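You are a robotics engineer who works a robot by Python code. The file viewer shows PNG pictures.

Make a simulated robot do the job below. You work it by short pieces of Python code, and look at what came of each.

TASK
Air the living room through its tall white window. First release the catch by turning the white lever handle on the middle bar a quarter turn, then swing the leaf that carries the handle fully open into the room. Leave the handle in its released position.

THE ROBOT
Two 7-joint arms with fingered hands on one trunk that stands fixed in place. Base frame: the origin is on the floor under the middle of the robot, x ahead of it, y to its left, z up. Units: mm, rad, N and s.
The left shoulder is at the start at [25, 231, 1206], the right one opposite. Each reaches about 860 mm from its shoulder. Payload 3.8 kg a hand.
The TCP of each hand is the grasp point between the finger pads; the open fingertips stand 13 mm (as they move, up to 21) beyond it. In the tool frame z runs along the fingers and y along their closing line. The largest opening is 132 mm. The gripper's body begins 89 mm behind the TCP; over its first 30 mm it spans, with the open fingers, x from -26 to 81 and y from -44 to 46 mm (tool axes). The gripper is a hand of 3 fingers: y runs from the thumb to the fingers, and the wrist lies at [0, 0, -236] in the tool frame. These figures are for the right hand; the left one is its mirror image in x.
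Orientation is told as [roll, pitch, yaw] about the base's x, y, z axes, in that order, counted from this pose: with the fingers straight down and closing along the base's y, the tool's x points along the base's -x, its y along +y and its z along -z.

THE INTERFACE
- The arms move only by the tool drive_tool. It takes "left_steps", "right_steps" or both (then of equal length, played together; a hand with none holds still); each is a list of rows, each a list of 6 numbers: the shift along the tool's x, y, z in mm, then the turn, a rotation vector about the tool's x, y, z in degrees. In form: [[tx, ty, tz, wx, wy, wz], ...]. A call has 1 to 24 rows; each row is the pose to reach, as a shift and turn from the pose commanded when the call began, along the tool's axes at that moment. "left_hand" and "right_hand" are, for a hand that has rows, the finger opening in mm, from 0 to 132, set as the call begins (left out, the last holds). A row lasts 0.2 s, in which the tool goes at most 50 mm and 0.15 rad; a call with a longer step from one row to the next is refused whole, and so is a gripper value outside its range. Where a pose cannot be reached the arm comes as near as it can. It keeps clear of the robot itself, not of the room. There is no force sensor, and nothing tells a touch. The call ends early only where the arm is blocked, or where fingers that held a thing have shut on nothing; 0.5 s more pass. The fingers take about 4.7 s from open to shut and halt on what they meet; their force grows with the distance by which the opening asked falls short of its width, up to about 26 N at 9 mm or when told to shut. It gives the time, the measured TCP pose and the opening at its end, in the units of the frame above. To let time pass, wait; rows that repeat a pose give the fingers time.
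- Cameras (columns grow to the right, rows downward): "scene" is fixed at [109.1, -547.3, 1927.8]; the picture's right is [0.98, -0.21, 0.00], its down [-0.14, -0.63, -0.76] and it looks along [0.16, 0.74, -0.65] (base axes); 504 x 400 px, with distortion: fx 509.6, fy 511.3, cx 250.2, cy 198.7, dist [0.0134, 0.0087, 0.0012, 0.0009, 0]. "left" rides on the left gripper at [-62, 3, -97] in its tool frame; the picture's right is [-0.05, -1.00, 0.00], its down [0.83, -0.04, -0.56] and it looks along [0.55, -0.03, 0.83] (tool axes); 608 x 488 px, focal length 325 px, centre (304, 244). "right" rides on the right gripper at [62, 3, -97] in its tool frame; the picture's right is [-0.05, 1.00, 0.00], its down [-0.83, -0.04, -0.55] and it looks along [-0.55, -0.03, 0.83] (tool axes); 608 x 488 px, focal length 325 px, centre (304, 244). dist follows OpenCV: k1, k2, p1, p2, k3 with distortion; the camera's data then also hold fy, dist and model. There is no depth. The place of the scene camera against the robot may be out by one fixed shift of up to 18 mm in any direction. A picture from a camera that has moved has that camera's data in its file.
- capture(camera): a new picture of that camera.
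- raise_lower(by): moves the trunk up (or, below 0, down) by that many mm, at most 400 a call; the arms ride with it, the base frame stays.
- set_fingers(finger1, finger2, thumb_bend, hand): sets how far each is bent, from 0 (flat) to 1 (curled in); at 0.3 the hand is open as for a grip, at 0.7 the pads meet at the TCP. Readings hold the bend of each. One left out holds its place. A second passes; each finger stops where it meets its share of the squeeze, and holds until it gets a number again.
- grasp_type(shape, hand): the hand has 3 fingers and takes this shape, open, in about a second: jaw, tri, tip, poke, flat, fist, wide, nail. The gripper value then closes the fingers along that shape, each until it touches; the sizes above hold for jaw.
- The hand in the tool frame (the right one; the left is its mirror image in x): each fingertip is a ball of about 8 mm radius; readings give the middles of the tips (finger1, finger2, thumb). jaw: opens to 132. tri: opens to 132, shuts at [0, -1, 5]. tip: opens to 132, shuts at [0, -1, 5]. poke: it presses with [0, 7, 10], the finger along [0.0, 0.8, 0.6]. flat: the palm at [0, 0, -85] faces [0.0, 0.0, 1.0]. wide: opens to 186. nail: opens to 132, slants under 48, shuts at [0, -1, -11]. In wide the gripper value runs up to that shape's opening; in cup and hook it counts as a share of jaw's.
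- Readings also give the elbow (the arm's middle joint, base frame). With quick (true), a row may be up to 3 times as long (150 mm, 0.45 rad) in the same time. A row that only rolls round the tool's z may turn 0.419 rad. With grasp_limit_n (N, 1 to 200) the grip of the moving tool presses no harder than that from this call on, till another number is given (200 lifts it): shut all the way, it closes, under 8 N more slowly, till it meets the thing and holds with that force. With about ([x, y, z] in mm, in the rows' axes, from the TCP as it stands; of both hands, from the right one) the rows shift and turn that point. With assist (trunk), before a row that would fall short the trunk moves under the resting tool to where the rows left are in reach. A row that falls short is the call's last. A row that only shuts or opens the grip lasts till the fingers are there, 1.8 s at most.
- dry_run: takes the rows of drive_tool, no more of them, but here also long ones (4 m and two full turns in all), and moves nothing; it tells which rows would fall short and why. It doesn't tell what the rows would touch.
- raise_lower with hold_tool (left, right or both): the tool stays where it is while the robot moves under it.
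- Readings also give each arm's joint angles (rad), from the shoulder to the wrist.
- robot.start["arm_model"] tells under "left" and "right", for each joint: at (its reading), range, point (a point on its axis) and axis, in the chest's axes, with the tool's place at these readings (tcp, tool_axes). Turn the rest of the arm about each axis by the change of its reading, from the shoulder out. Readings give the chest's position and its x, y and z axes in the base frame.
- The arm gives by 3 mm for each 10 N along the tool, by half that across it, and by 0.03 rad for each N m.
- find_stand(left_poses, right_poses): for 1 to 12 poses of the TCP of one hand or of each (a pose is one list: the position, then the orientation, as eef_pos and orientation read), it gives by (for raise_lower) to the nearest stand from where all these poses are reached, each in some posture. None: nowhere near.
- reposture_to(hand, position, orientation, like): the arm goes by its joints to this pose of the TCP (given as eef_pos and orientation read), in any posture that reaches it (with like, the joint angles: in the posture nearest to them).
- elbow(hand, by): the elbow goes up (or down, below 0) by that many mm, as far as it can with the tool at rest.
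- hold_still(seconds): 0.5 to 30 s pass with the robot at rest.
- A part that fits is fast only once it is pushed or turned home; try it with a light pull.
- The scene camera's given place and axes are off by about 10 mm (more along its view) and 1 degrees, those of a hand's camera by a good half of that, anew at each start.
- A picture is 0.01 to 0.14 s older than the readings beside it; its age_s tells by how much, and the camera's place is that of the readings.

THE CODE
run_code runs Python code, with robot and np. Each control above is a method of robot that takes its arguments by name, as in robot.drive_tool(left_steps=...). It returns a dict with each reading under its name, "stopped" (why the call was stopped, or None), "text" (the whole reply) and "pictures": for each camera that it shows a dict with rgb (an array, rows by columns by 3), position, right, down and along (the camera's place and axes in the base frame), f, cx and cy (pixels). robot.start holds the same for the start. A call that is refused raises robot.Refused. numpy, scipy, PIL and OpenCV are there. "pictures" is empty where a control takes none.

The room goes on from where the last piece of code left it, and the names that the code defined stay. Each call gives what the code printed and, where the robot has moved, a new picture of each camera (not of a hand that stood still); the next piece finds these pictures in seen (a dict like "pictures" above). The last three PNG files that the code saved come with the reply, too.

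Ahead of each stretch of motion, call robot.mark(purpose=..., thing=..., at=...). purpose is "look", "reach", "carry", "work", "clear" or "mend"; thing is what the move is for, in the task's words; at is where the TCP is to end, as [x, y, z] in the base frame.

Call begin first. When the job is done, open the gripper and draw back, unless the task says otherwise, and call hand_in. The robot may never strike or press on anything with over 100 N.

Request:
begin()

```text
The code runs in /workdir/runs/start0.
clock: 0.0
left_eef_pos: [283.0, 112.1, 1408.7]
left_orientation: [-0.002, -0.001, 0.0]
left_gripper_width: 131.7
left_shape: jaw
left_bend: [0.3, 0.3, 0.3]
left_fingertips: [[-11.5, 73.8, 4.4], [12.6, 73.5, 4.3], [0.4, -75.4, 3.5]]
left_joint angles: [2.955, 0.981, -1.82, 1.342, -0.492, 2.011, -0.541]
left_elbow: [138.7, 327.5, 1495.4]
right_eef_pos: [340.3, -150.6, 1331.9]
right_orientation: [0.001, 0.0, 0.001]
right_gripper_width: 131.8
right_shape: jaw
right_bend: [0.3, 0.3, 0.3]
right_fingertips: [[12.0, 73.5, 4.8], [-12.6, 74.1, 4.6], [-0.7, -74.5, 3.4]]
right_joint angles: [2.503, 1.122, -1.372, 1.545, 2.356, -2.011, -0.415]
right_elbow: [217.8, -378.8, 1423.2]
trunk travel left (down, up): [-468.0, 13.0]
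chest position: [-6.4, -0.1, 1173.0]
chest axes: [[0.9825, 0.0, -0.1865], [0.0, 1.0, 0.0], [0.1865, 0.0, 0.9825]]
at 0 s; pictures: scene, right, left
```

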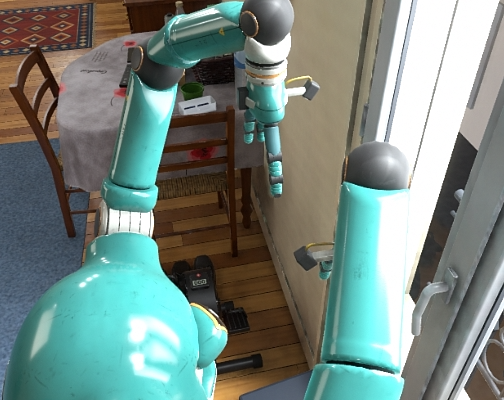

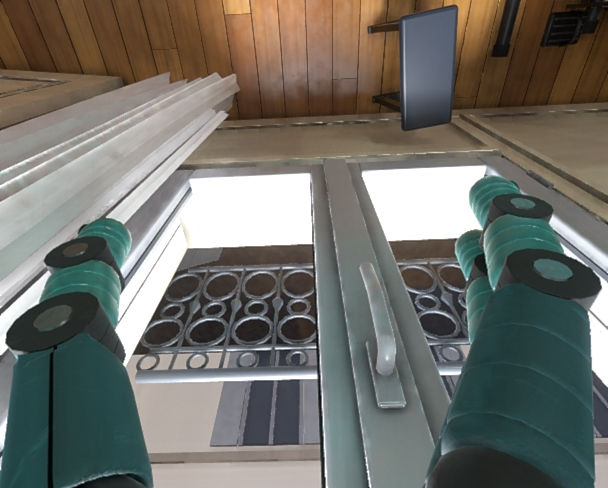

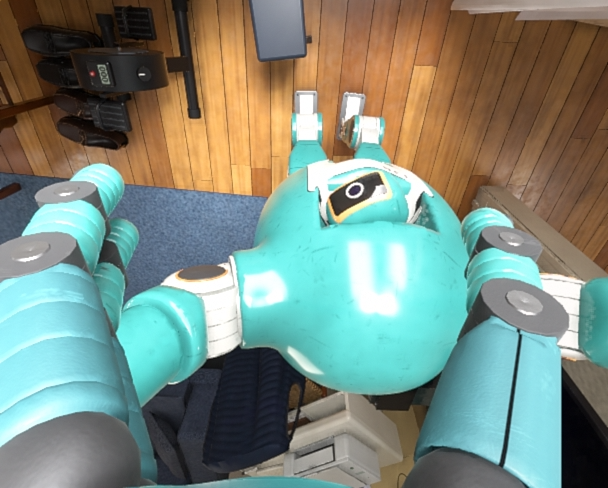

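```python
from PIL import Image
import json
s=robot.start
print(s.keys())
for k,p in s['pictures'].items():
    print(k,{a:(b if a!='rgb' else b.shape) for a,b in p.items()})
    im=Image.fromarray(p['rgb']); im.resize((im.width*2,im.height*2),Image.LANCZOS).save(f'{k}0.png')
print(json.dumps(s['arm_model'],default=lambda o:np.array(o).tolist()))
print(s['text'])
```

```text
dict_keys(['stopped', 'text', 'clock', 'left_eef_pos', 'left_orientation', 'left_gripper_width', 'left_shape', 'left_bend', 'left_fingertips', 'left_joint angles', 'left_elbow', 'right_eef_pos', 'right_orientation', 'right_gripper_width', 'right_shape', 'right_bend', 'right_fingertips', 'right_joint angles', 'right_elbow', 'trunk travel left (down, up)', 'chest position', 'chest axes', 'pictures', 'arm_model'])
scene {'position': array([ 109.1, -547.3, 1927.8]), 'right': array([ 0.9769, -0.2138,  0.    ]), 'down': array([-0.1386, -0.6333, -0.7614]), 'along': array([ 0.1628,  0.7438, -0.6482]), 'f': 509.6, 'cx': 250.2, 'cy': 198.7, 'fy': 511.3, 'dist': array([0.0134, 0.0087, 0.0012, 0.0009, 0.    ]), 'model': 'radial', 'age_s': 0.112, 'rgb': (400, 504, 3)}
right {'position': array([ 277.7, -147.5, 1429.5]), 'right': array([ 5.290e-02,  9.986e-01, -5.000e-04]), 'down': array([ 0.8302, -0.0438,  0.5557]), 'along': array([ 0.555 , -0.0299, -0.8314]), 'f': 325.1, 'cx': 304.0, 'cy': 244.0, 'age_s': 0.108, 'rgb': (488, 608, 3)}
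left {'position': array([ 344.1,  115.5, 1505.6]), 'right': array([ 0.0531, -0.9986,  0.0019]), 'down': array([-0.8323, -0.0432,  0.5526]), 'along': array([-0.5518, -0.0309, -0.8334]), 'f': 325.1, 'cx': 304.0, 'cy': 244.0, 'age_s': 0.127, 'rgb': (488, 608, 3)}
{"left": {"at": [2.95537, 0.98035, -1.8202, 1.34233, -0.49236, 2.00992, -0.54158], "range": [[-1.15192, 2.96706], [-0.40143, 2.56563], [-2.56563, 2.56563], [0.03491, 2.51327], [-2.86234, 2.86234], [-2.00713, 2.00713], [-3.00197, 3.00197]], "point": [[20.0, 173.9, 0.0], [23.8, 231.0, 38.6], [37.7, 267.2, 127.2], [80.7, 325.8, 342.9], [118.5, 268.7, 415.4], [195.2, 111.8, 517.7], [205.5, 111.8, 463.6]], "axis": [[0.0, -0.9553, -0.2955], [-0.9827, -0.0547, 0.1769], [-0.1439, -0.3752, -0.9157], [0.9235, 0.2814, -0.2605], [-0.3788, 0.7753, -0.5055], [0.8421, 0.5153, 0.1593], [-0.1865, 0.001, 0.9825]], "slides": [false, false, false, false, false, false, false], "tcp": [239.3, 111.6, 285.5], "tool_axes": [[-0.9825, 0.0001, -0.1865], [0.0003, 1.0, -0.001], [0.1865, -0.001, -0.9825]]}, "right": {"at": [2.5035, 1.12225, -1.37148, 1.54479, 2.3555, -2.0101, -0.41469], "range": [[-1.15192, 2.96706], [-0.40143, 2.56563], [-2.56563, 2.56563], [0.03491, 2.51327], [-2.86234, 2.86234], [-2.00713, 2.00713], [-3.00197, 3.00197]], "point": [[20.0, -173.9, 0.0], [32.2, -232.0, 35.1], [71.4, -284.1, 106.6], [170.8, -380.7, 287.1], [209.2, -318.4, 354.9], [265.7, -150.8, 453.2], [275.9, -150.8, 399.1]], "axis": [[0.0, -0.9553, 0.2955], [0.8032, -0.176, -0.5691], [0.4054, -0.5384, 0.7388], [-0.8737, 0.0093, 0.4863], [0.2792, 0.8283, 0.4857], [0.8992, -0.403, 0.1704], [0.1862, 0.0, -0.9825]], "slides": [false, false, false, false, false, false, false], "tcp": [309.7, -150.8, 220.9], "tool_axes": [[-0.9825, 0.0001, -0.1862], [0.0001, 1.0, 0.0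], [0.1862, 0.0, -0.9825]]}}
clock: 0.0
left_eef_pos: [283.0, 112.1, 1408.7]
left_orientation: [-0.002, -0.001, 0.0]
left_gripper_width: 131.7
left_shape: jaw
left_bend: [0.3, 0.3, 0.3]
left_fingertips: [[-11.5, 73.8, 4.4], [12.6, 73.5, 4.3], [0.4, -75.4, 3.5]]
left_joint angles: [2.955, 0.981, -1.82, 1.342, -0.492, 2.011, -0.541]
left_elbow: [138.7, 327.5, 1495.4]
right_eef_pos: [340.3, -150.6, 1331.9]
right_orientation: [0.001, 0.0, 0.001]
right_gripper_width: 131.8
right_shape: jaw
right_bend: [0.3, 0.3, 0.3]
right_fingertips: [[12.0, 73.5, 4.8], [-12.6, 74.1, 4.6], [-0.7, -74.5, 3.4]]
right_joint angles: [2.503, 1.122, -1.372, 1.545, 2.356, -2.011, -0.415]
right_elbow: [217.8, -378.8, 1423.2]
trunk travel left (down, up): [-468.0, 13.0]
chest position: [-6.4, -0.1, 1173.0]
chest axes: [[0.9825, 0.0, -0.1865], [0.0, 1.0, 0.0], [0.1865, 0.0, 0.9825]]
at 0 s; pictures: scene0.png, right0.png, left0.png
```

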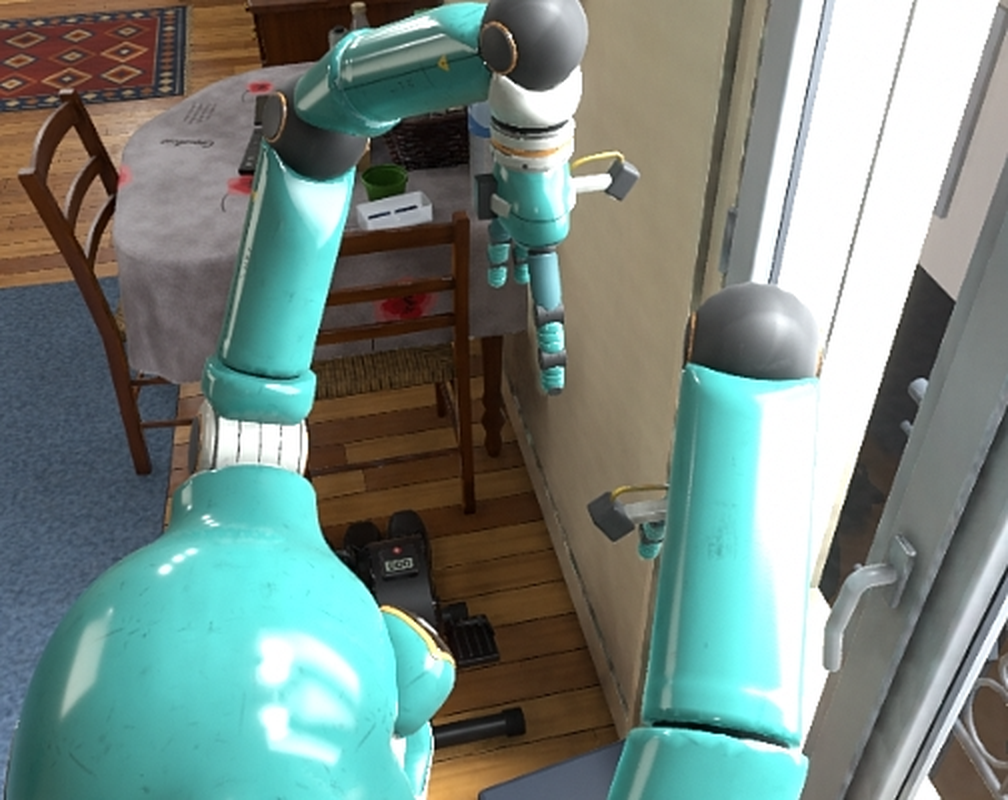

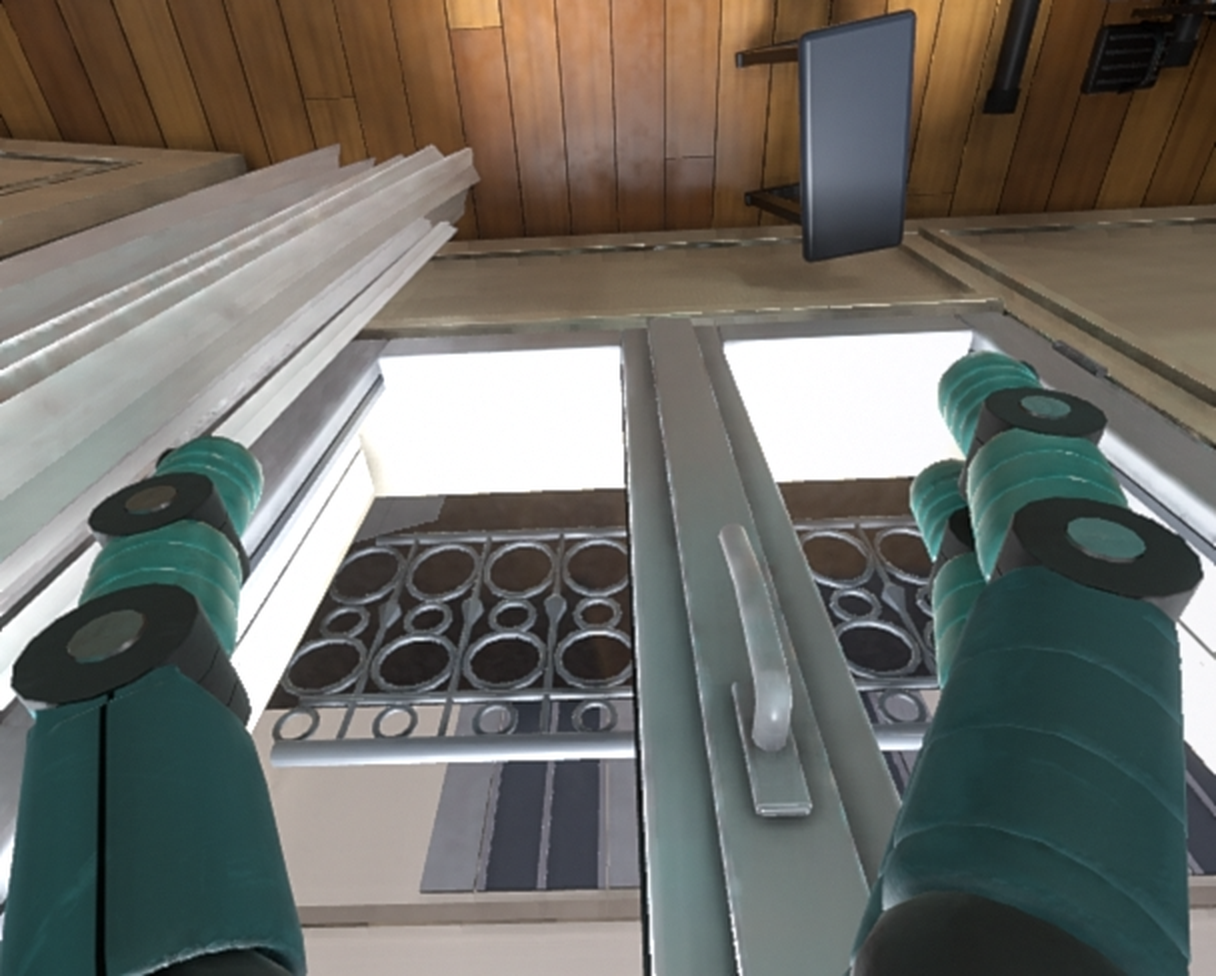

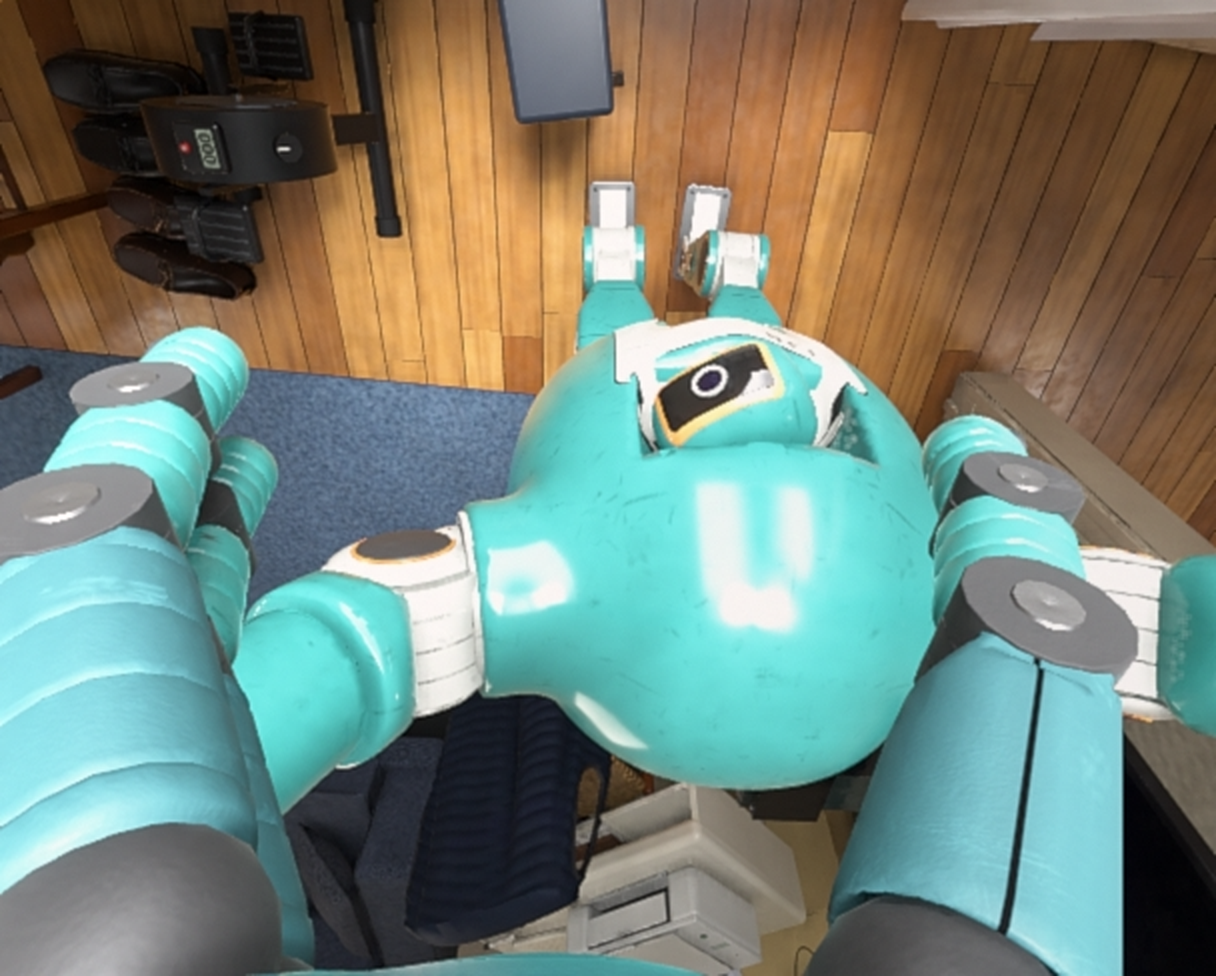

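```python
import cv2
from PIL import ImageDraw
P0=robot.start['pictures']
def crop(p,box,sc,name,grid=20,rot=False):
    im=Image.fromarray(p['rgb']).crop(box)
    im=im.resize((int(im.width*sc),int(im.height*sc)),Image.BICUBIC)
    d=ImageDraw.Draw(im)
    if grid:
        for x in range((box[0]//grid+1)*grid,box[2],grid):
            X=(x-box[0]+0.5)*sc; d.line([(X,0),(X,8)],fill='red'); d.text((X+2,8),str(x),fill='red')
            for y in range((box[1]//grid+1)*grid,box[3],grid):
                Y=(y-box[1]+0.5)*sc; d.ellipse([X-1,Y-1,X+1,Y+1],fill='red')
        for y in range((box[1]//grid+1)*grid,box[3],grid):
            Y=(y-box[1]+0.5)*sc; d.line([(0,Y),(8,Y)],fill='red'); d.text((10,Y-5),str(y),fill='red')
    im.save(name)
def ray(p,u,v):
    if 'dist' in p:
        K=np.array([[p['f'],0,p['cx']],[0,p['fy'],p['cy']],[0,0,1]])
        x,y=cv2.undistortPoints(np.array([[[u,v]]],float),K,p['dist'])[0,0]
    else:
        x,y=(u-p['cx'])/p['f'],(v-p['cy'])/p['f']
    d=p['along']+x*p['right']+y*p['down']
    return np.array(p['position'],float),d/np.linalg.norm(d)
def proj(p,X):
    d=np.array(X,float)-p['position']
    c=np.array([d@p['right'],d@p['down'],d@p['along']])
    if 'dist' in p:
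        K=np.array([[p['f'],0,p['cx']],[0,p['fy'],p['cy']],[0,0,1]])
        return cv2.projectPoints(c[None],np.zeros(3),np.zeros(3),K,p['dist'])[0][0,0]
    return np.array([p['cx']+p['f']*c[0]/c[2],p['cy']+p['f']*c[1]/c[2]])
def tri(*rays):
    A=np.zeros((3,3));b=np.zeros(3)
    for o,d in rays:
        M=np.eye(3)-np.outer(d,d);A+=M;b+=M@o
    X=np.linalg.solve(A,b)
    return X,[round(float(np.linalg.norm(np.cross(X-o,d))),1) for o,d in rays]
def hit(p,u,v,ax,val):
    o,d=ray(p,u,v); return o+d*(val-o[ax])/d[ax]
np.set_printoptions(precision=3,suppress=True)
crop(P0['scene'],(384,230,504,400),7,'a.png',10)
crop(P0['right'],(300,240,460,440),6,'b.png',10)
crop(P0['right'],(150,100,608,300),3,'c.png',20)
```

```text
at 0 s; pictures: a.png, b.png, c.png
```

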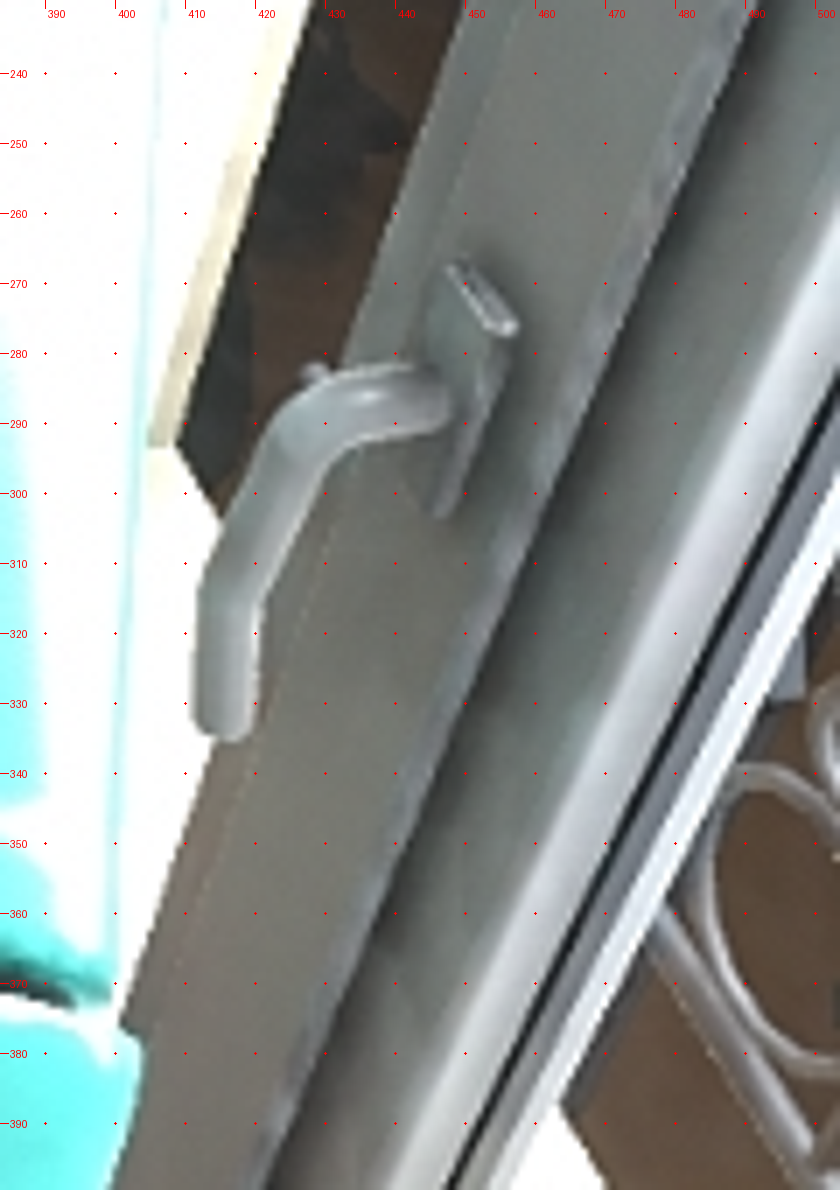

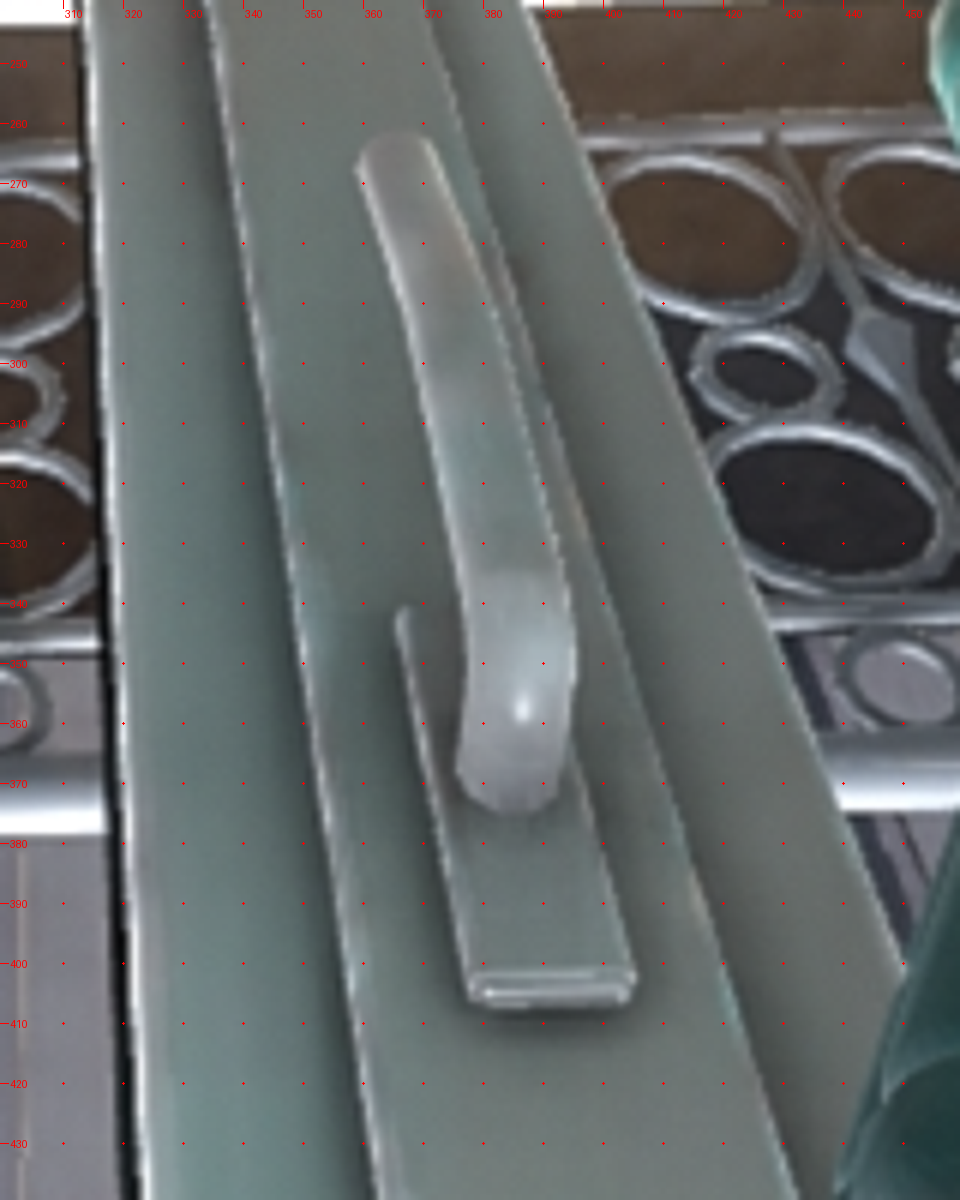

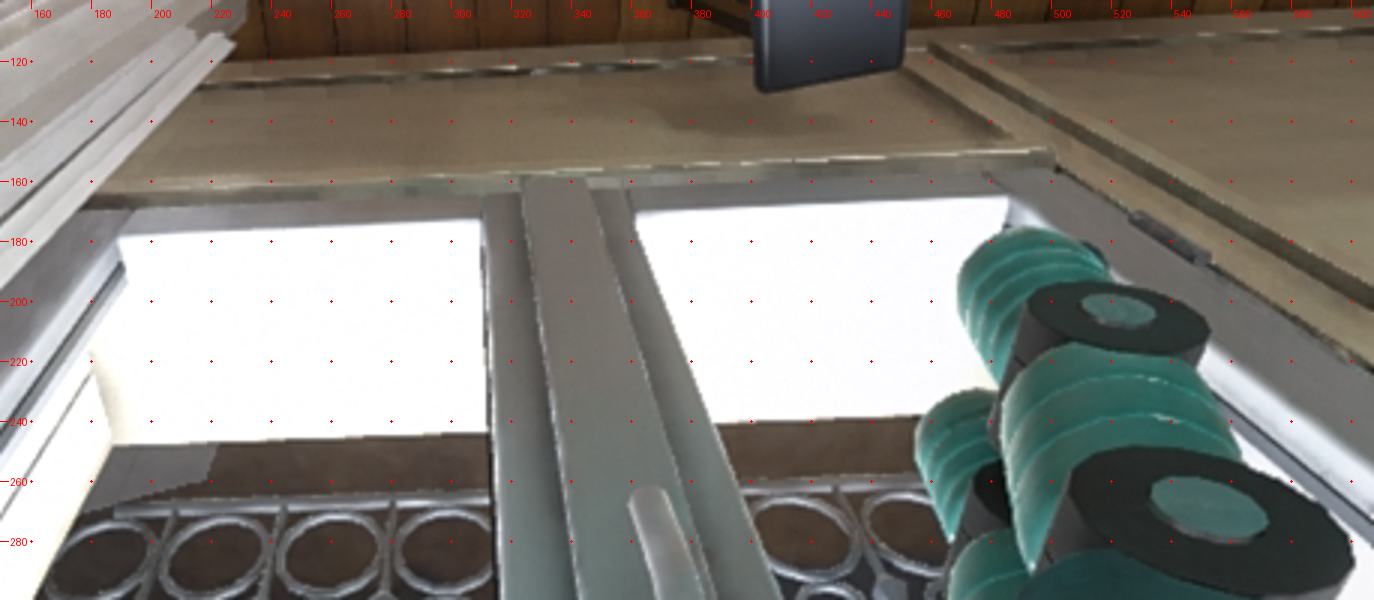

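```python
S,R=P0['scene'],P0['right']
pts={'plate top right(-y) front':((455,277.5),(378.5,402)),'plate top left front':((447,268),(404.5,401)),
'plate bottom right':((445.5,303),(366,341)),'neck base':((444.5,286.5),(384.3,367)),'tip':((415,333),(365.5,264)),'elbow':((427,289),(386.5,345))}
for k,(a,b) in pts.items():
    print(k,*tri(ray(S,*a),ray(R,*b)))
# floor line of wall
for uv in [(240,120),(300,118),(390,114),(470,109),(600,103)]:
    print(uv,hit(R,*uv,2,0))
for uv in [(252,203),(280,283),(310,366)]:
    print('scene floor',uv,hit(S,*uv,2,0))
```

```text
plate top right(-y) front [ 547.621  -90.12  1284.118] [12.8, 12.8]
plate top left front [ 546.633  -68.247 1283.683] [12.4, 12.4]
plate bottom right [ 542.256  -93.224 1225.595] [12.3, 12.3]
neck base [ 541.236  -80.991 1254.566] [11.6, 11.6]
tip [ 504.202  -87.633 1150.619] [9.6, 9.6]
elbow [ 506.76   -82.937 1258.765] [12.1, 12.1]
(240, 120) [ 590.016 -434.947    0.   ]
(300, 118) [ 595.327 -181.929    0.   ]
(390, 114) [599.234 194.06    0.   ]
(470, 109) [596.945 522.819   0.   ]
(600, 103) [ 601.604 1049.417    0.   ]
scene floor (252, 203) [ 595.273 1625.276   -0.   ]
scene floor (280, 283) [ 600.08  1015.239    0.   ]
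scene floor (310, 366) [607.553 554.14    0.   ]
at 0 s; pictures: none, as the robot has not moved
```

```python
for X in (560,575,590):
    print('plane',X)
    for k,uv in {'L hinge lo':(528,171),'L hinge hi':(551,186),'L glass corner':(485,166),'L glass in':(361,171),'R glass in':(309,173),'R glass corner':(189,179),'strip bot R':(324,159),'strip bot L':(345,159),'L leaf corner':(500,157),'R stile edge':(319,370),'strip R':(352,370),'strip L':(411,370),'L stile edge':(438,370)}.items():
        print('  ',k,hit(R,*uv,0,X))
from scipy.spatial.transform import Rotation as Rot
R0=np.diag([-1.,1,-1])
def o2R(o): return Rot.from_euler('xyz',o).as_matrix()@R0
def R2o(M): return Rot.from_matrix(M@R0).as_euler('xyz')
for h in ('left','right'):
    M=o2R(s[h+'_orientation'])
    for t in s[h+'_fingertips']:
        X=np.array(s[h+'_eef_pos'])+M@np.array(t)
        print(h,X,proj(S,X),proj(P0[h],X))
    print(h,'cam',proj(S,P0[h]['position']),'wrist',proj(S,np.array(s[h+'_eef_pos'])+M@[0,0,-236]),'elbow',proj(S,s[h+'_elbow']))
crop(S,(220,0,504,290),4,'a.png',20)
crop(R,(0,40,304,340),4,'b.png',20)
crop(R,(290,140,390,240),10,'c.png',10)
```

```text
plane 560
   L hinge lo [560.    318.078 762.817]
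   L hinge hi [560.    317.624 841.686]
   L glass corner [560.    245.675 722.401]
   L glass in [560.    -31.683 715.064]
   R glass in [ 560.    -151.251  711.303]
   R glass corner [ 560.    -432.915  711.108]
   strip bot R [ 560.    -111.934  621.366]
   strip bot L [560.    -59.445 629.353]
   L leaf corner [560.    304.421 670.649]
   R stile edge [ 560.    -147.757 1231.695]
   strip R [ 560.    -115.406 1232.88 ]
   strip L [ 560.     -58.535 1234.962]
   L stile edge [ 560.     -32.915 1235.901]
plane 575
   L hinge lo [575.    342.816 727.393]
   L hinge hi [575.    342.338 810.453]
   L glass corner [575.    266.567 684.829]
   L glass in [575.    -25.529 677.102]
   R glass in [ 575.    -151.45   673.141]
   R glass corner [ 575.    -448.081  672.936]
   strip bot R [ 575.    -110.044  578.426]
   strip bot L [575.    -54.766 586.837]
   L leaf corner [575.    328.434 630.328]
   R stile edge [ 575.    -147.771 1221.185]
   strip R [ 575.    -113.701 1222.433]
   strip L [ 575.     -53.808 1224.626]
   L stile edge [ 575.     -26.826 1225.614]
plane 590
   L hinge lo [590.    367.555 691.969]
   L hinge hi [590.    367.053 779.219]
   L glass corner [590.    287.458 647.257]
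   L glass in [590.    -19.375 639.141]
   R glass in [ 590.    -151.649  634.98 ]
   R glass corner [ 590.    -463.246  634.764]
   strip bot R [ 590.    -108.155  535.485]
   strip bot L [590.    -50.087 544.321]
   L leaf corner [590.    352.447 590.006]
   R stile edge [ 590.    -147.784 1210.675]
   strip R [ 590.    -111.996 1211.985]
   strip L [ 590.     -49.081 1214.289]
   L stile edge [ 590.     -20.738 1215.327]
left [ 294.505  185.891 1404.164] [263.775 147.671] [ 87.366 191.215]
left [ 270.404  185.591 1404.24 ] [250.7   149.387] [108.106 250.074]
left [ 282.603   36.693 1405.35 ] [278.595 201.193] [507.98  241.805]
left cam [305.864 115.572] wrist [270.989  33.862] elbow [164.104  73.649]
right [ 328.227  -77.107 1327.174] [325.006 284.096] [517.835 191.29 ]
right [ 352.826  -76.483 1327.374] [340.259 281.036] [499.727 250.549]
right [ 341.074 -225.096 1328.426] [371.419 368.46 ] [105.814 243.586]
right cam [312.614 279.99 ] wrist [377.468 190.507] elbow [326.947 486.337]
at 0 s; pictures: a.png, b.png, c.png
```

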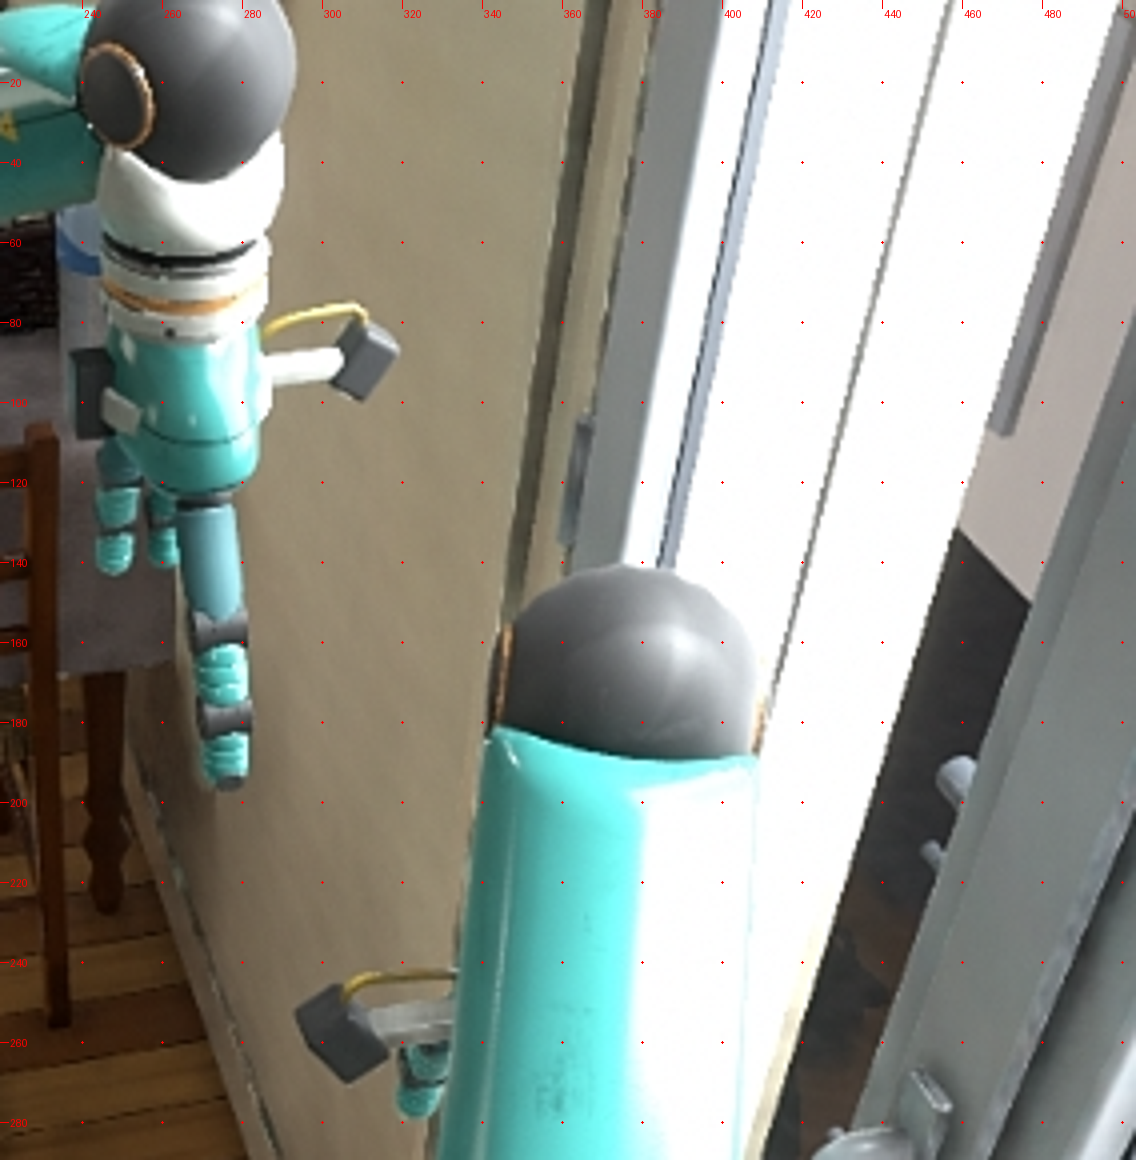

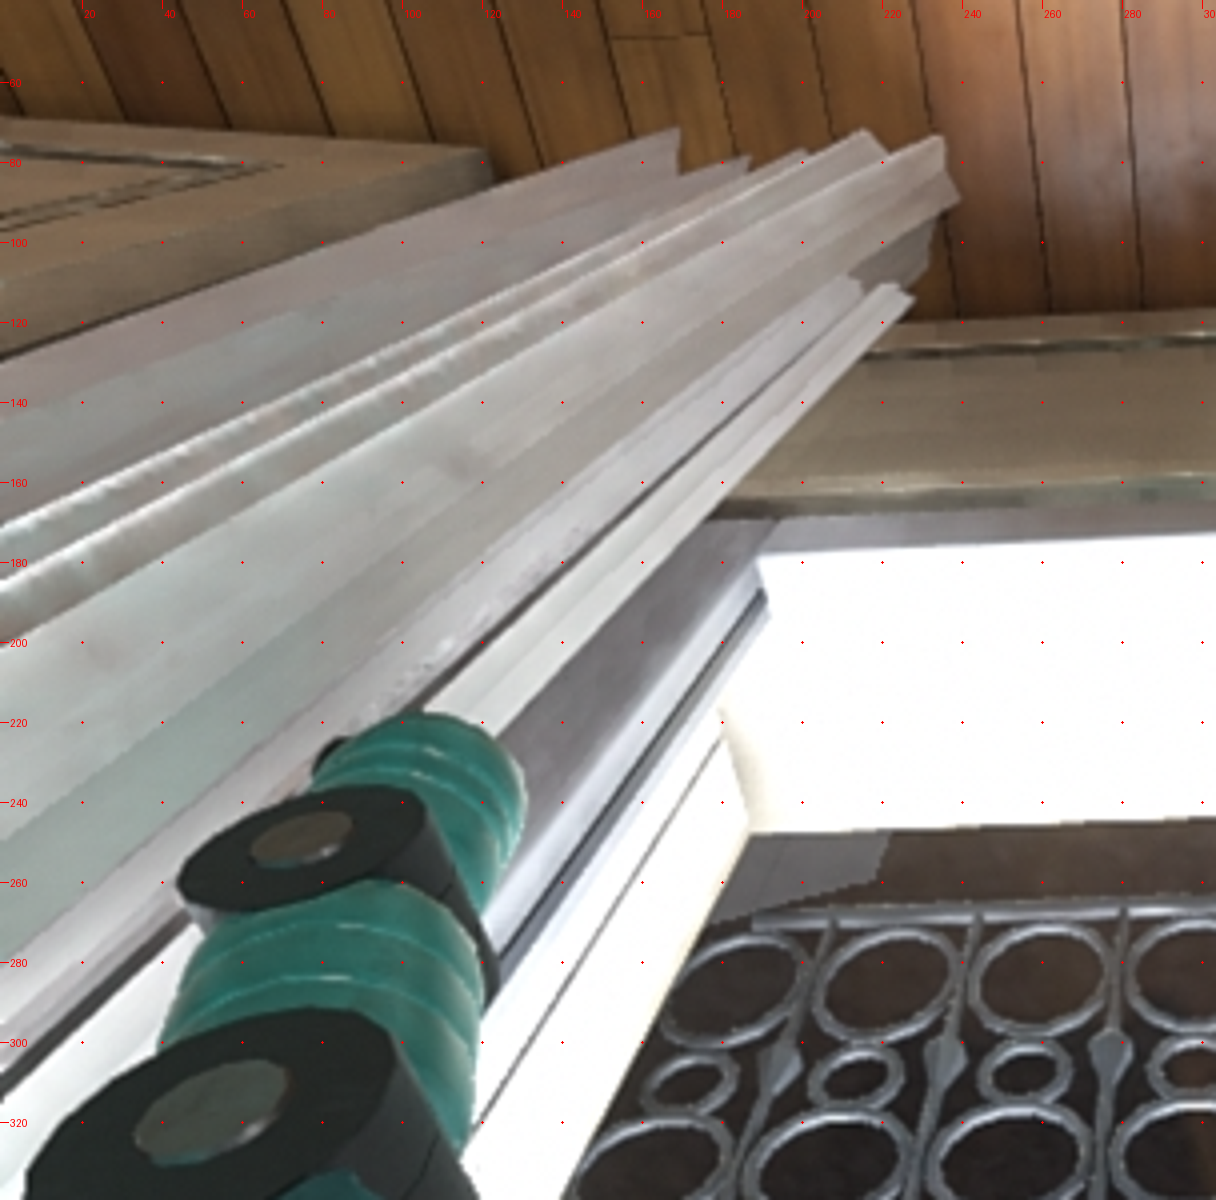

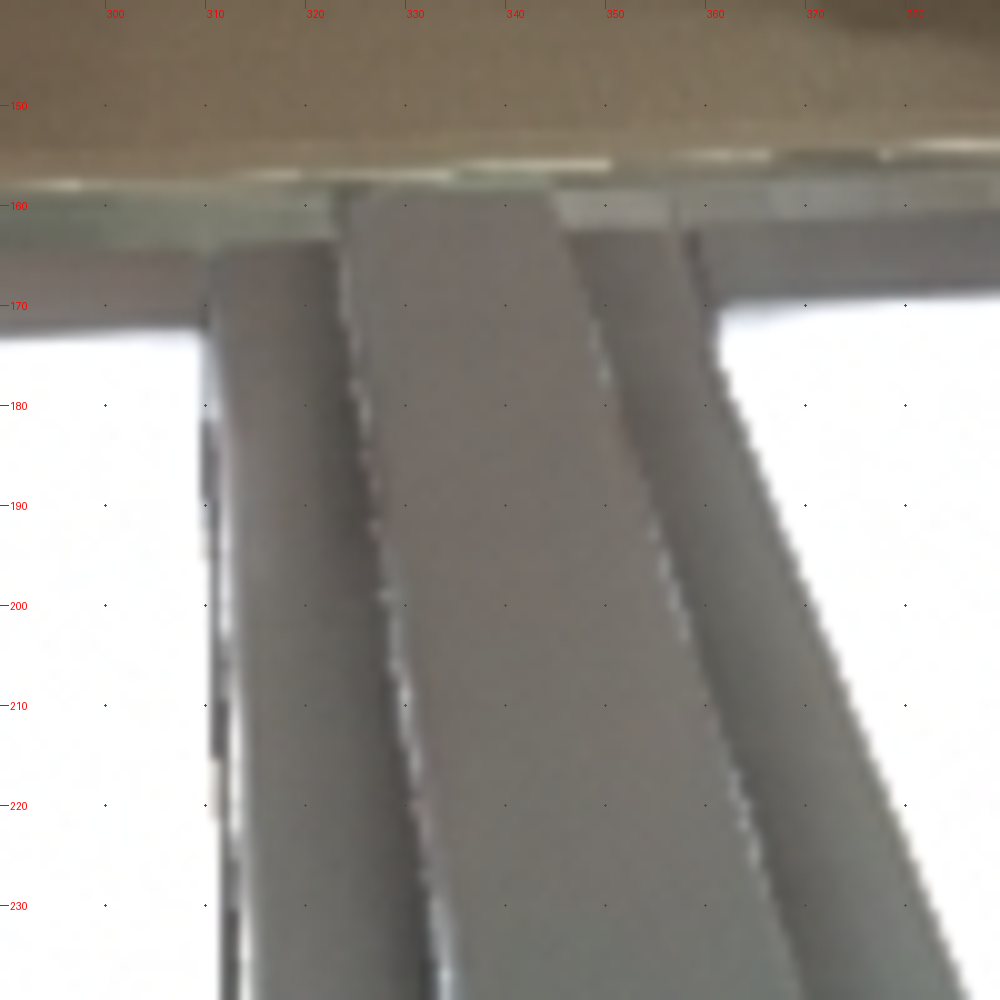

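```python
from scipy.optimize import least_squares
def tipsW(st,h):
    M=o2R(st[h+'_orientation']); return [np.array(st[h+'_eef_pos'])+M@np.array(t) for t in st[h+'_fingertips']]
tl,tr=tipsW(s,'left'),tipsW(s,'right')
known=[(tl[0],(260.7,136.5)),(tl[1],(248,138)),(tl[2],(275.5,190.7)),(tr[0],(324,273.3))]
def adj(p,x):
    q=dict(p); M=Rot.from_rotvec(x[3:6]).as_matrix()
    q['position']=p['position']+x[:3]
    for k in('right','down','along'): q[k]=M@p[k]
    return q
def res(x):
    q=adj(S,x); r=[]
    for X,uv in known: r+=list((proj(q,X)-uv)/0.7)
    for k,(a,b) in pts.items():
        o1,d1=ray(q,*a);o2,d2=ray(R,*b);n=np.cross(d1,d2);r.append((o1-o2)@n/np.linalg.norm(n)/8)
    return np.r_[r,x[:3]/12,x[3:]/0.012]
f=least_squares(res,np.zeros(6),x_scale=[1,1,1,.001,.001,.001]); xS=f.x; print(f.x,f.fun)
S2=adj(S,xS)
for k,(a,b) in pts.items(): print(k,*tri(ray(S2,*a),ray(R,*b)))
L=P0['left']
print('face',tri(ray(S2,207,313),ray(L,358,196)))
# hinge: vertical line from two bearings
def vline(r1,r2):
    (o1,d1),(o2,d2)=r1,r2
    t=np.linalg.solve(np.c_[d1[:2],-d2[:2]],o2[:2]-o1[:2]); return o1+t[0]*d1,o2+t[1]*d2
print('hinge',vline(ray(S2,363.5,120),ray(R,540,178.5)))
print('stool',tri(ray(R,457,6),ray(L,259,61)),tri(ray(R,401,17),ray(L,306,57)))
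print('head front',[hit(L,365,165,2,z) for z in (1000,1100,1200)],[hit(S2,228,335,1,y) for y in (0,30)])
AM=s['arm_model']
def fk(h,q,cp,cR):
    m=AM[h]; Rr=np.eye(3); t=np.zeros(3); P=[];A=[]
    for i in range(7):
        p=np.array(m['point'][i]);a=np.array(m['axis'][i]);a=a/np.linalg.norm(a)
        P.append(Rr@p+t);A.append(Rr@a)
        th=q[i]-m['at'][i];K=np.array([[0,-a[2],a[1]],[a[2],0,-a[0]],[-a[1],a[0],0]])
        Ri=np.eye(3)+np.sin(th)*K+(1-np.cos(th))*K@K
        t=t+Rr@(p-Ri@p);Rr=Rr@Ri
    return cp+cR@(Rr@np.array(m['tcp'])+t), cR@Rr@np.array(m['tool_axes']).T, cp+np.array(P)@cR.T, np.array(A)@cR.T
cp0=np.array(s['chest position']);cR0=np.array(s['chest axes']).T
for h in('left','right'): print(fk(h,s[h+'_joint angles'],cp0,cR0)[:3])
print(fk('left',np.zeros(7),cp0,cR0))
d=robot.dry_run(left_steps=[[0,0,100,0,0,0]]);print(d)
print(robot.find_stand(left_poses=[[300,231,300,0,0,0]]))
```

```text
[ 5.245  2.936 -8.342 -0.014  0.013 -0.008] [ 0.156  0.079 -0.573  0.64   0.84  -0.73  -0.354 -0.274 -0.697 -0.564
 -0.617 -0.407 -0.204 -0.616  0.437  0.245 -0.695 -1.146  1.073 -0.656]
plate top right(-y) front [ 547.657  -96.263 1275.613] [2.8, 2.8]
plate top left front [ 545.48   -75.014 1276.13 ] [2.3, 2.3]
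plate bottom right [ 546.762  -97.333 1211.612] [2.5, 2.5]
neck base [ 542.915  -86.324 1244.155] [1.6, 1.6]
tip [ 516.106  -86.769 1122.143] [0.8, 0.8]
elbow [ 510.257  -87.036 1246.412] [2.5, 2.5]
face (array([ 161.531,   38.236, 1121.985]), [6.5, 6.5])
hinge (array([ 531.063,  270.973, 1349.94 ]), array([531.063, 270.973, 868.401]))
stool (array([255.871, 242.152, 406.606]), [1.2, 1.2]) (array([272.203, 104.225, 399.581]), [2.1, 2.1])
head front [array([ 166.606,    6.901, 1000.   ]), array([ 201.712,   28.38 , 1100.   ]), array([ 236.817,   49.86 , 1200.   ])] [array([ 187.508,    0.   , 1101.54 ]), array([ 191.54 ,   30.   , 1056.465])]
(array([ 281.875,  111.849, 1408.96 ]), array([[-1.   , -0.001, -0.001],
       [-0.001,  1.   , -0.001],
       [ 0.001, -0.001, -1.   ]]), array([[  13.25 ,  173.8  , 1169.27 ],
       [  24.189,  230.9  , 1206.483],
       [  54.385,  267.16 , 1290.909],
       [ 136.9  ,  325.906, 1494.757],
       [ 187.587,  268.881, 1558.984],
       [ 282.085,  112.09 , 1645.321],
       [ 282.06 ,  112.081, 1590.247]]))
(array([ 339.   , -151.083, 1331.946]), array([[-1.   , -0.   , -0.002],
       [-0.   ,  1.   , -0.001],
       [ 0.002, -0.001, -1.   ]]), array([[  13.25 , -174.   , 1169.27 ],
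       [  31.79 , -232.102, 1201.473],
       [  83.673, -284.188, 1264.394],
       [ 215.094, -380.752, 1423.138],
       [ 265.525, -318.423, 1482.51 ],
       [ 339.467, -150.781, 1568.386],
       [ 339.312, -150.851, 1513.331]]))
(array([-146.456,  242.619,  327.907]), array([[-0.   ,  0.983, -0.186],
       [ 1.   ,  0.   , -0.   ],
       [-0.   , -0.186, -0.983]]), array([[  13.25 ,  173.8  , 1169.27 ],
       [  13.227,  242.828, 1169.315],
       [  -4.778,  242.732, 1074.288],
       [ -17.839,  242.699,  847.036],
       [ -64.683,  242.735,  758.99 ],
       [-102.408,  242.687,  560.128],
       [-112.644,  242.628,  506.013]]), array([[-0.055, -0.955, -0.29 ],
       [ 0.982,  0.   , -0.187],
       [ 0.186,  0.   ,  0.983],
       [ 0.   , -1.   ,  0.   ],
       [ 0.186,  0.   ,  0.983],
       [ 0.   , -1.   ,  0.   ],
       [ 0.186,  0.   ,  0.983]]))
{'stopped': None, 'text': 'every row is in reach\nleft fingertips at the last pose, as now bent (base frame): [[295.0, 185.0, 1303.0], [271.0, 185.0, 1303.0], [283.0, 36.0, 1304.0]]', 'every row is in reach': '', 'left fingertips at the last pose, as now bent (base frame)': [[295.0, 185.0, 1303.0], [271.0, 185.0, 1303.0], [283.0, 36.0, 1304.0]], 'pictures': {}}
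{'stopped': None, 'text': 'by: -200.0', 'by': -200.0, 'pictures': {}}
at 0 s; pictures: scene
```

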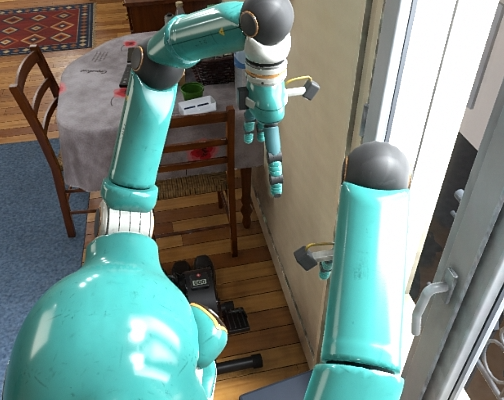

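```python
import time
def RX(a): return Rot.from_rotvec([np.radians(a),0,0]).as_matrix()
def RY(a): return Rot.from_rotvec([0,np.radians(a),0]).as_matrix()
def RZ(a): return Rot.from_rotvec([0,0,np.radians(a)]).as_matrix()
H=np.array([553,310,0.]); PV=np.array([510,-86,1244.])
def gpose(al,be,flip,phi,th,r=55,back=0):
    M=np.array([[0,0,1],[0,1,0],[-1,0,0.]])
    M=RZ(-al)@RY(be)@M@RZ(180*flip)
    p=np.array([0,0,-r])-back*M[:,2]
    p=PV+RX(phi)@p;M=RX(phi)@M
    return H+RZ(-th)@(p-H),RZ(-th)@M
def ik(h,q,p,M,cp=None,cR=None,it=60,bias=0.):
    cp=cp0 if cp is None else cp;cR=cR0 if cR is None else cR
    lo,hi=np.array(AM[h]['range']).T;q=np.array(q,float)
    for i in range(it):
        t,Rr,P,A=fk(h,q,cp,cR)
        e=np.r_[(p-t)/300,Rot.from_matrix(M@Rr.T).as_rotvec()]
        n=np.linalg.norm(e)
        if n<1e-3: break
        if n>.5:e=e*.5/n
        J=np.r_[np.cross(A,t-P).T/300,A.T]
        for _ in range(3):
            dq=J.T@np.linalg.solve(J@J.T+1e-3*np.eye(6),e)
            bad=((q>=hi-1e-6)&(dq>0))|((q<=lo+1e-6)&(dq<0))
            if not bad.any():break
            J[:,bad]=0
        q=np.clip(q+dq,lo,hi)
    return q,n
def leafdist(X,th):
    Y=(X-H)@RZ(-th)  # leaf frame
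    dx=np.maximum(np.maximum(-8-Y[:,0],Y[:,0]-65),0);dy=np.maximum(np.maximum(-430-Y[:,1],Y[:,1]),0)
    return np.hypot(dx,dy)
def clear(h,q,th,cp=None,cR=None):
    cp=cp0 if cp is None else cp;cR=cR0 if cR is None else cR
    t,Rr,P,A=fk(h,q,cp,cR);u=np.linspace(0,1,8)[:,None]
    ua=P[1]+u*(P[3]-P[1]);fa=P[3]+u*(P[5]-P[3]);ha=P[5]+u*(t-P[5])
    cl=leafdist(np.r_[ua[2:],fa],th).min()-52
    C=cp+[0,0,-20]
    cb=min((np.linalg.norm(np.r_[ua[3:],fa,ha]-C,axis=1)).min()-180-45,np.linalg.norm(ha-P[1],axis=1).min()-65-40)
    lo,hi=np.array(AM[h]['range']).T
    return cl,cb,np.minimum(q-lo,hi-q).min()
rng=np.random.default_rng(0)
def sols(h,p,M,n=25):
    lo,hi=np.array(AM[h]['range']).T;out=[]
    for i in range(n):
        q,e=ik(h,rng.uniform(lo,hi),p,M,it=40)
        if e<2e-3: out.append(q)
    return out
t0=time.time()
for al,be,sg in [(0,0,1),(30,0,1),(45,0,1),(60,0,1),(45,20,1)]:
    row=[]
    for phi,th in [(0,0),(90,0),(90,20),(90,35),(90,50),(90,65),(90,80),(90,95)]:
        so=sols('left',*gpose(al,be,0,phi*sg,th),n=14)
        c=[clear('left',q,th) for q in so]
        row.append('--' if not c else '%d/%d/%.2f'%max(c,key=lambda c:min(c[0]/100,c[1]/100,c[2])))
    print(al,be,sg,row,round(time.time()-t0))
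```

```text
0 0 1 ['217/46/0.35', '219/63/0.28', '--', '--', '--', '--', '118/117/0.31', '87/154/0.20'] 1
30 0 1 ['187/-8/0.01', '187/88/0.42', '187/80/0.13', '187/81/0.01', '--', '187/97/0.09', '114/118/0.10', '59/135/0.18'] 2
45 0 1 ['150/107/0.36', '150/90/0.48', '150/111/0.28', '150/104/0.16', '150/86/0.11', '150/97/0.13', '88/86/0.25', '52/134/0.10'] 3
60 0 1 ['101/55/0.50', '101/81/0.18', '101/112/0.43', '101/118/0.31', '101/86/0.19', '101/97/0.30', '82/84/0.33', '59/136/0.19'] 4
45 20 1 ['140/72/0.46', '140/61/0.33', '140/87/0.01', '140/71/0.11', '140/72/0.01', '140/97/0.01', '126/120/0.23', '89/153/0.30'] 5
at 0 s; pictures: none, as the robot has not moved
```

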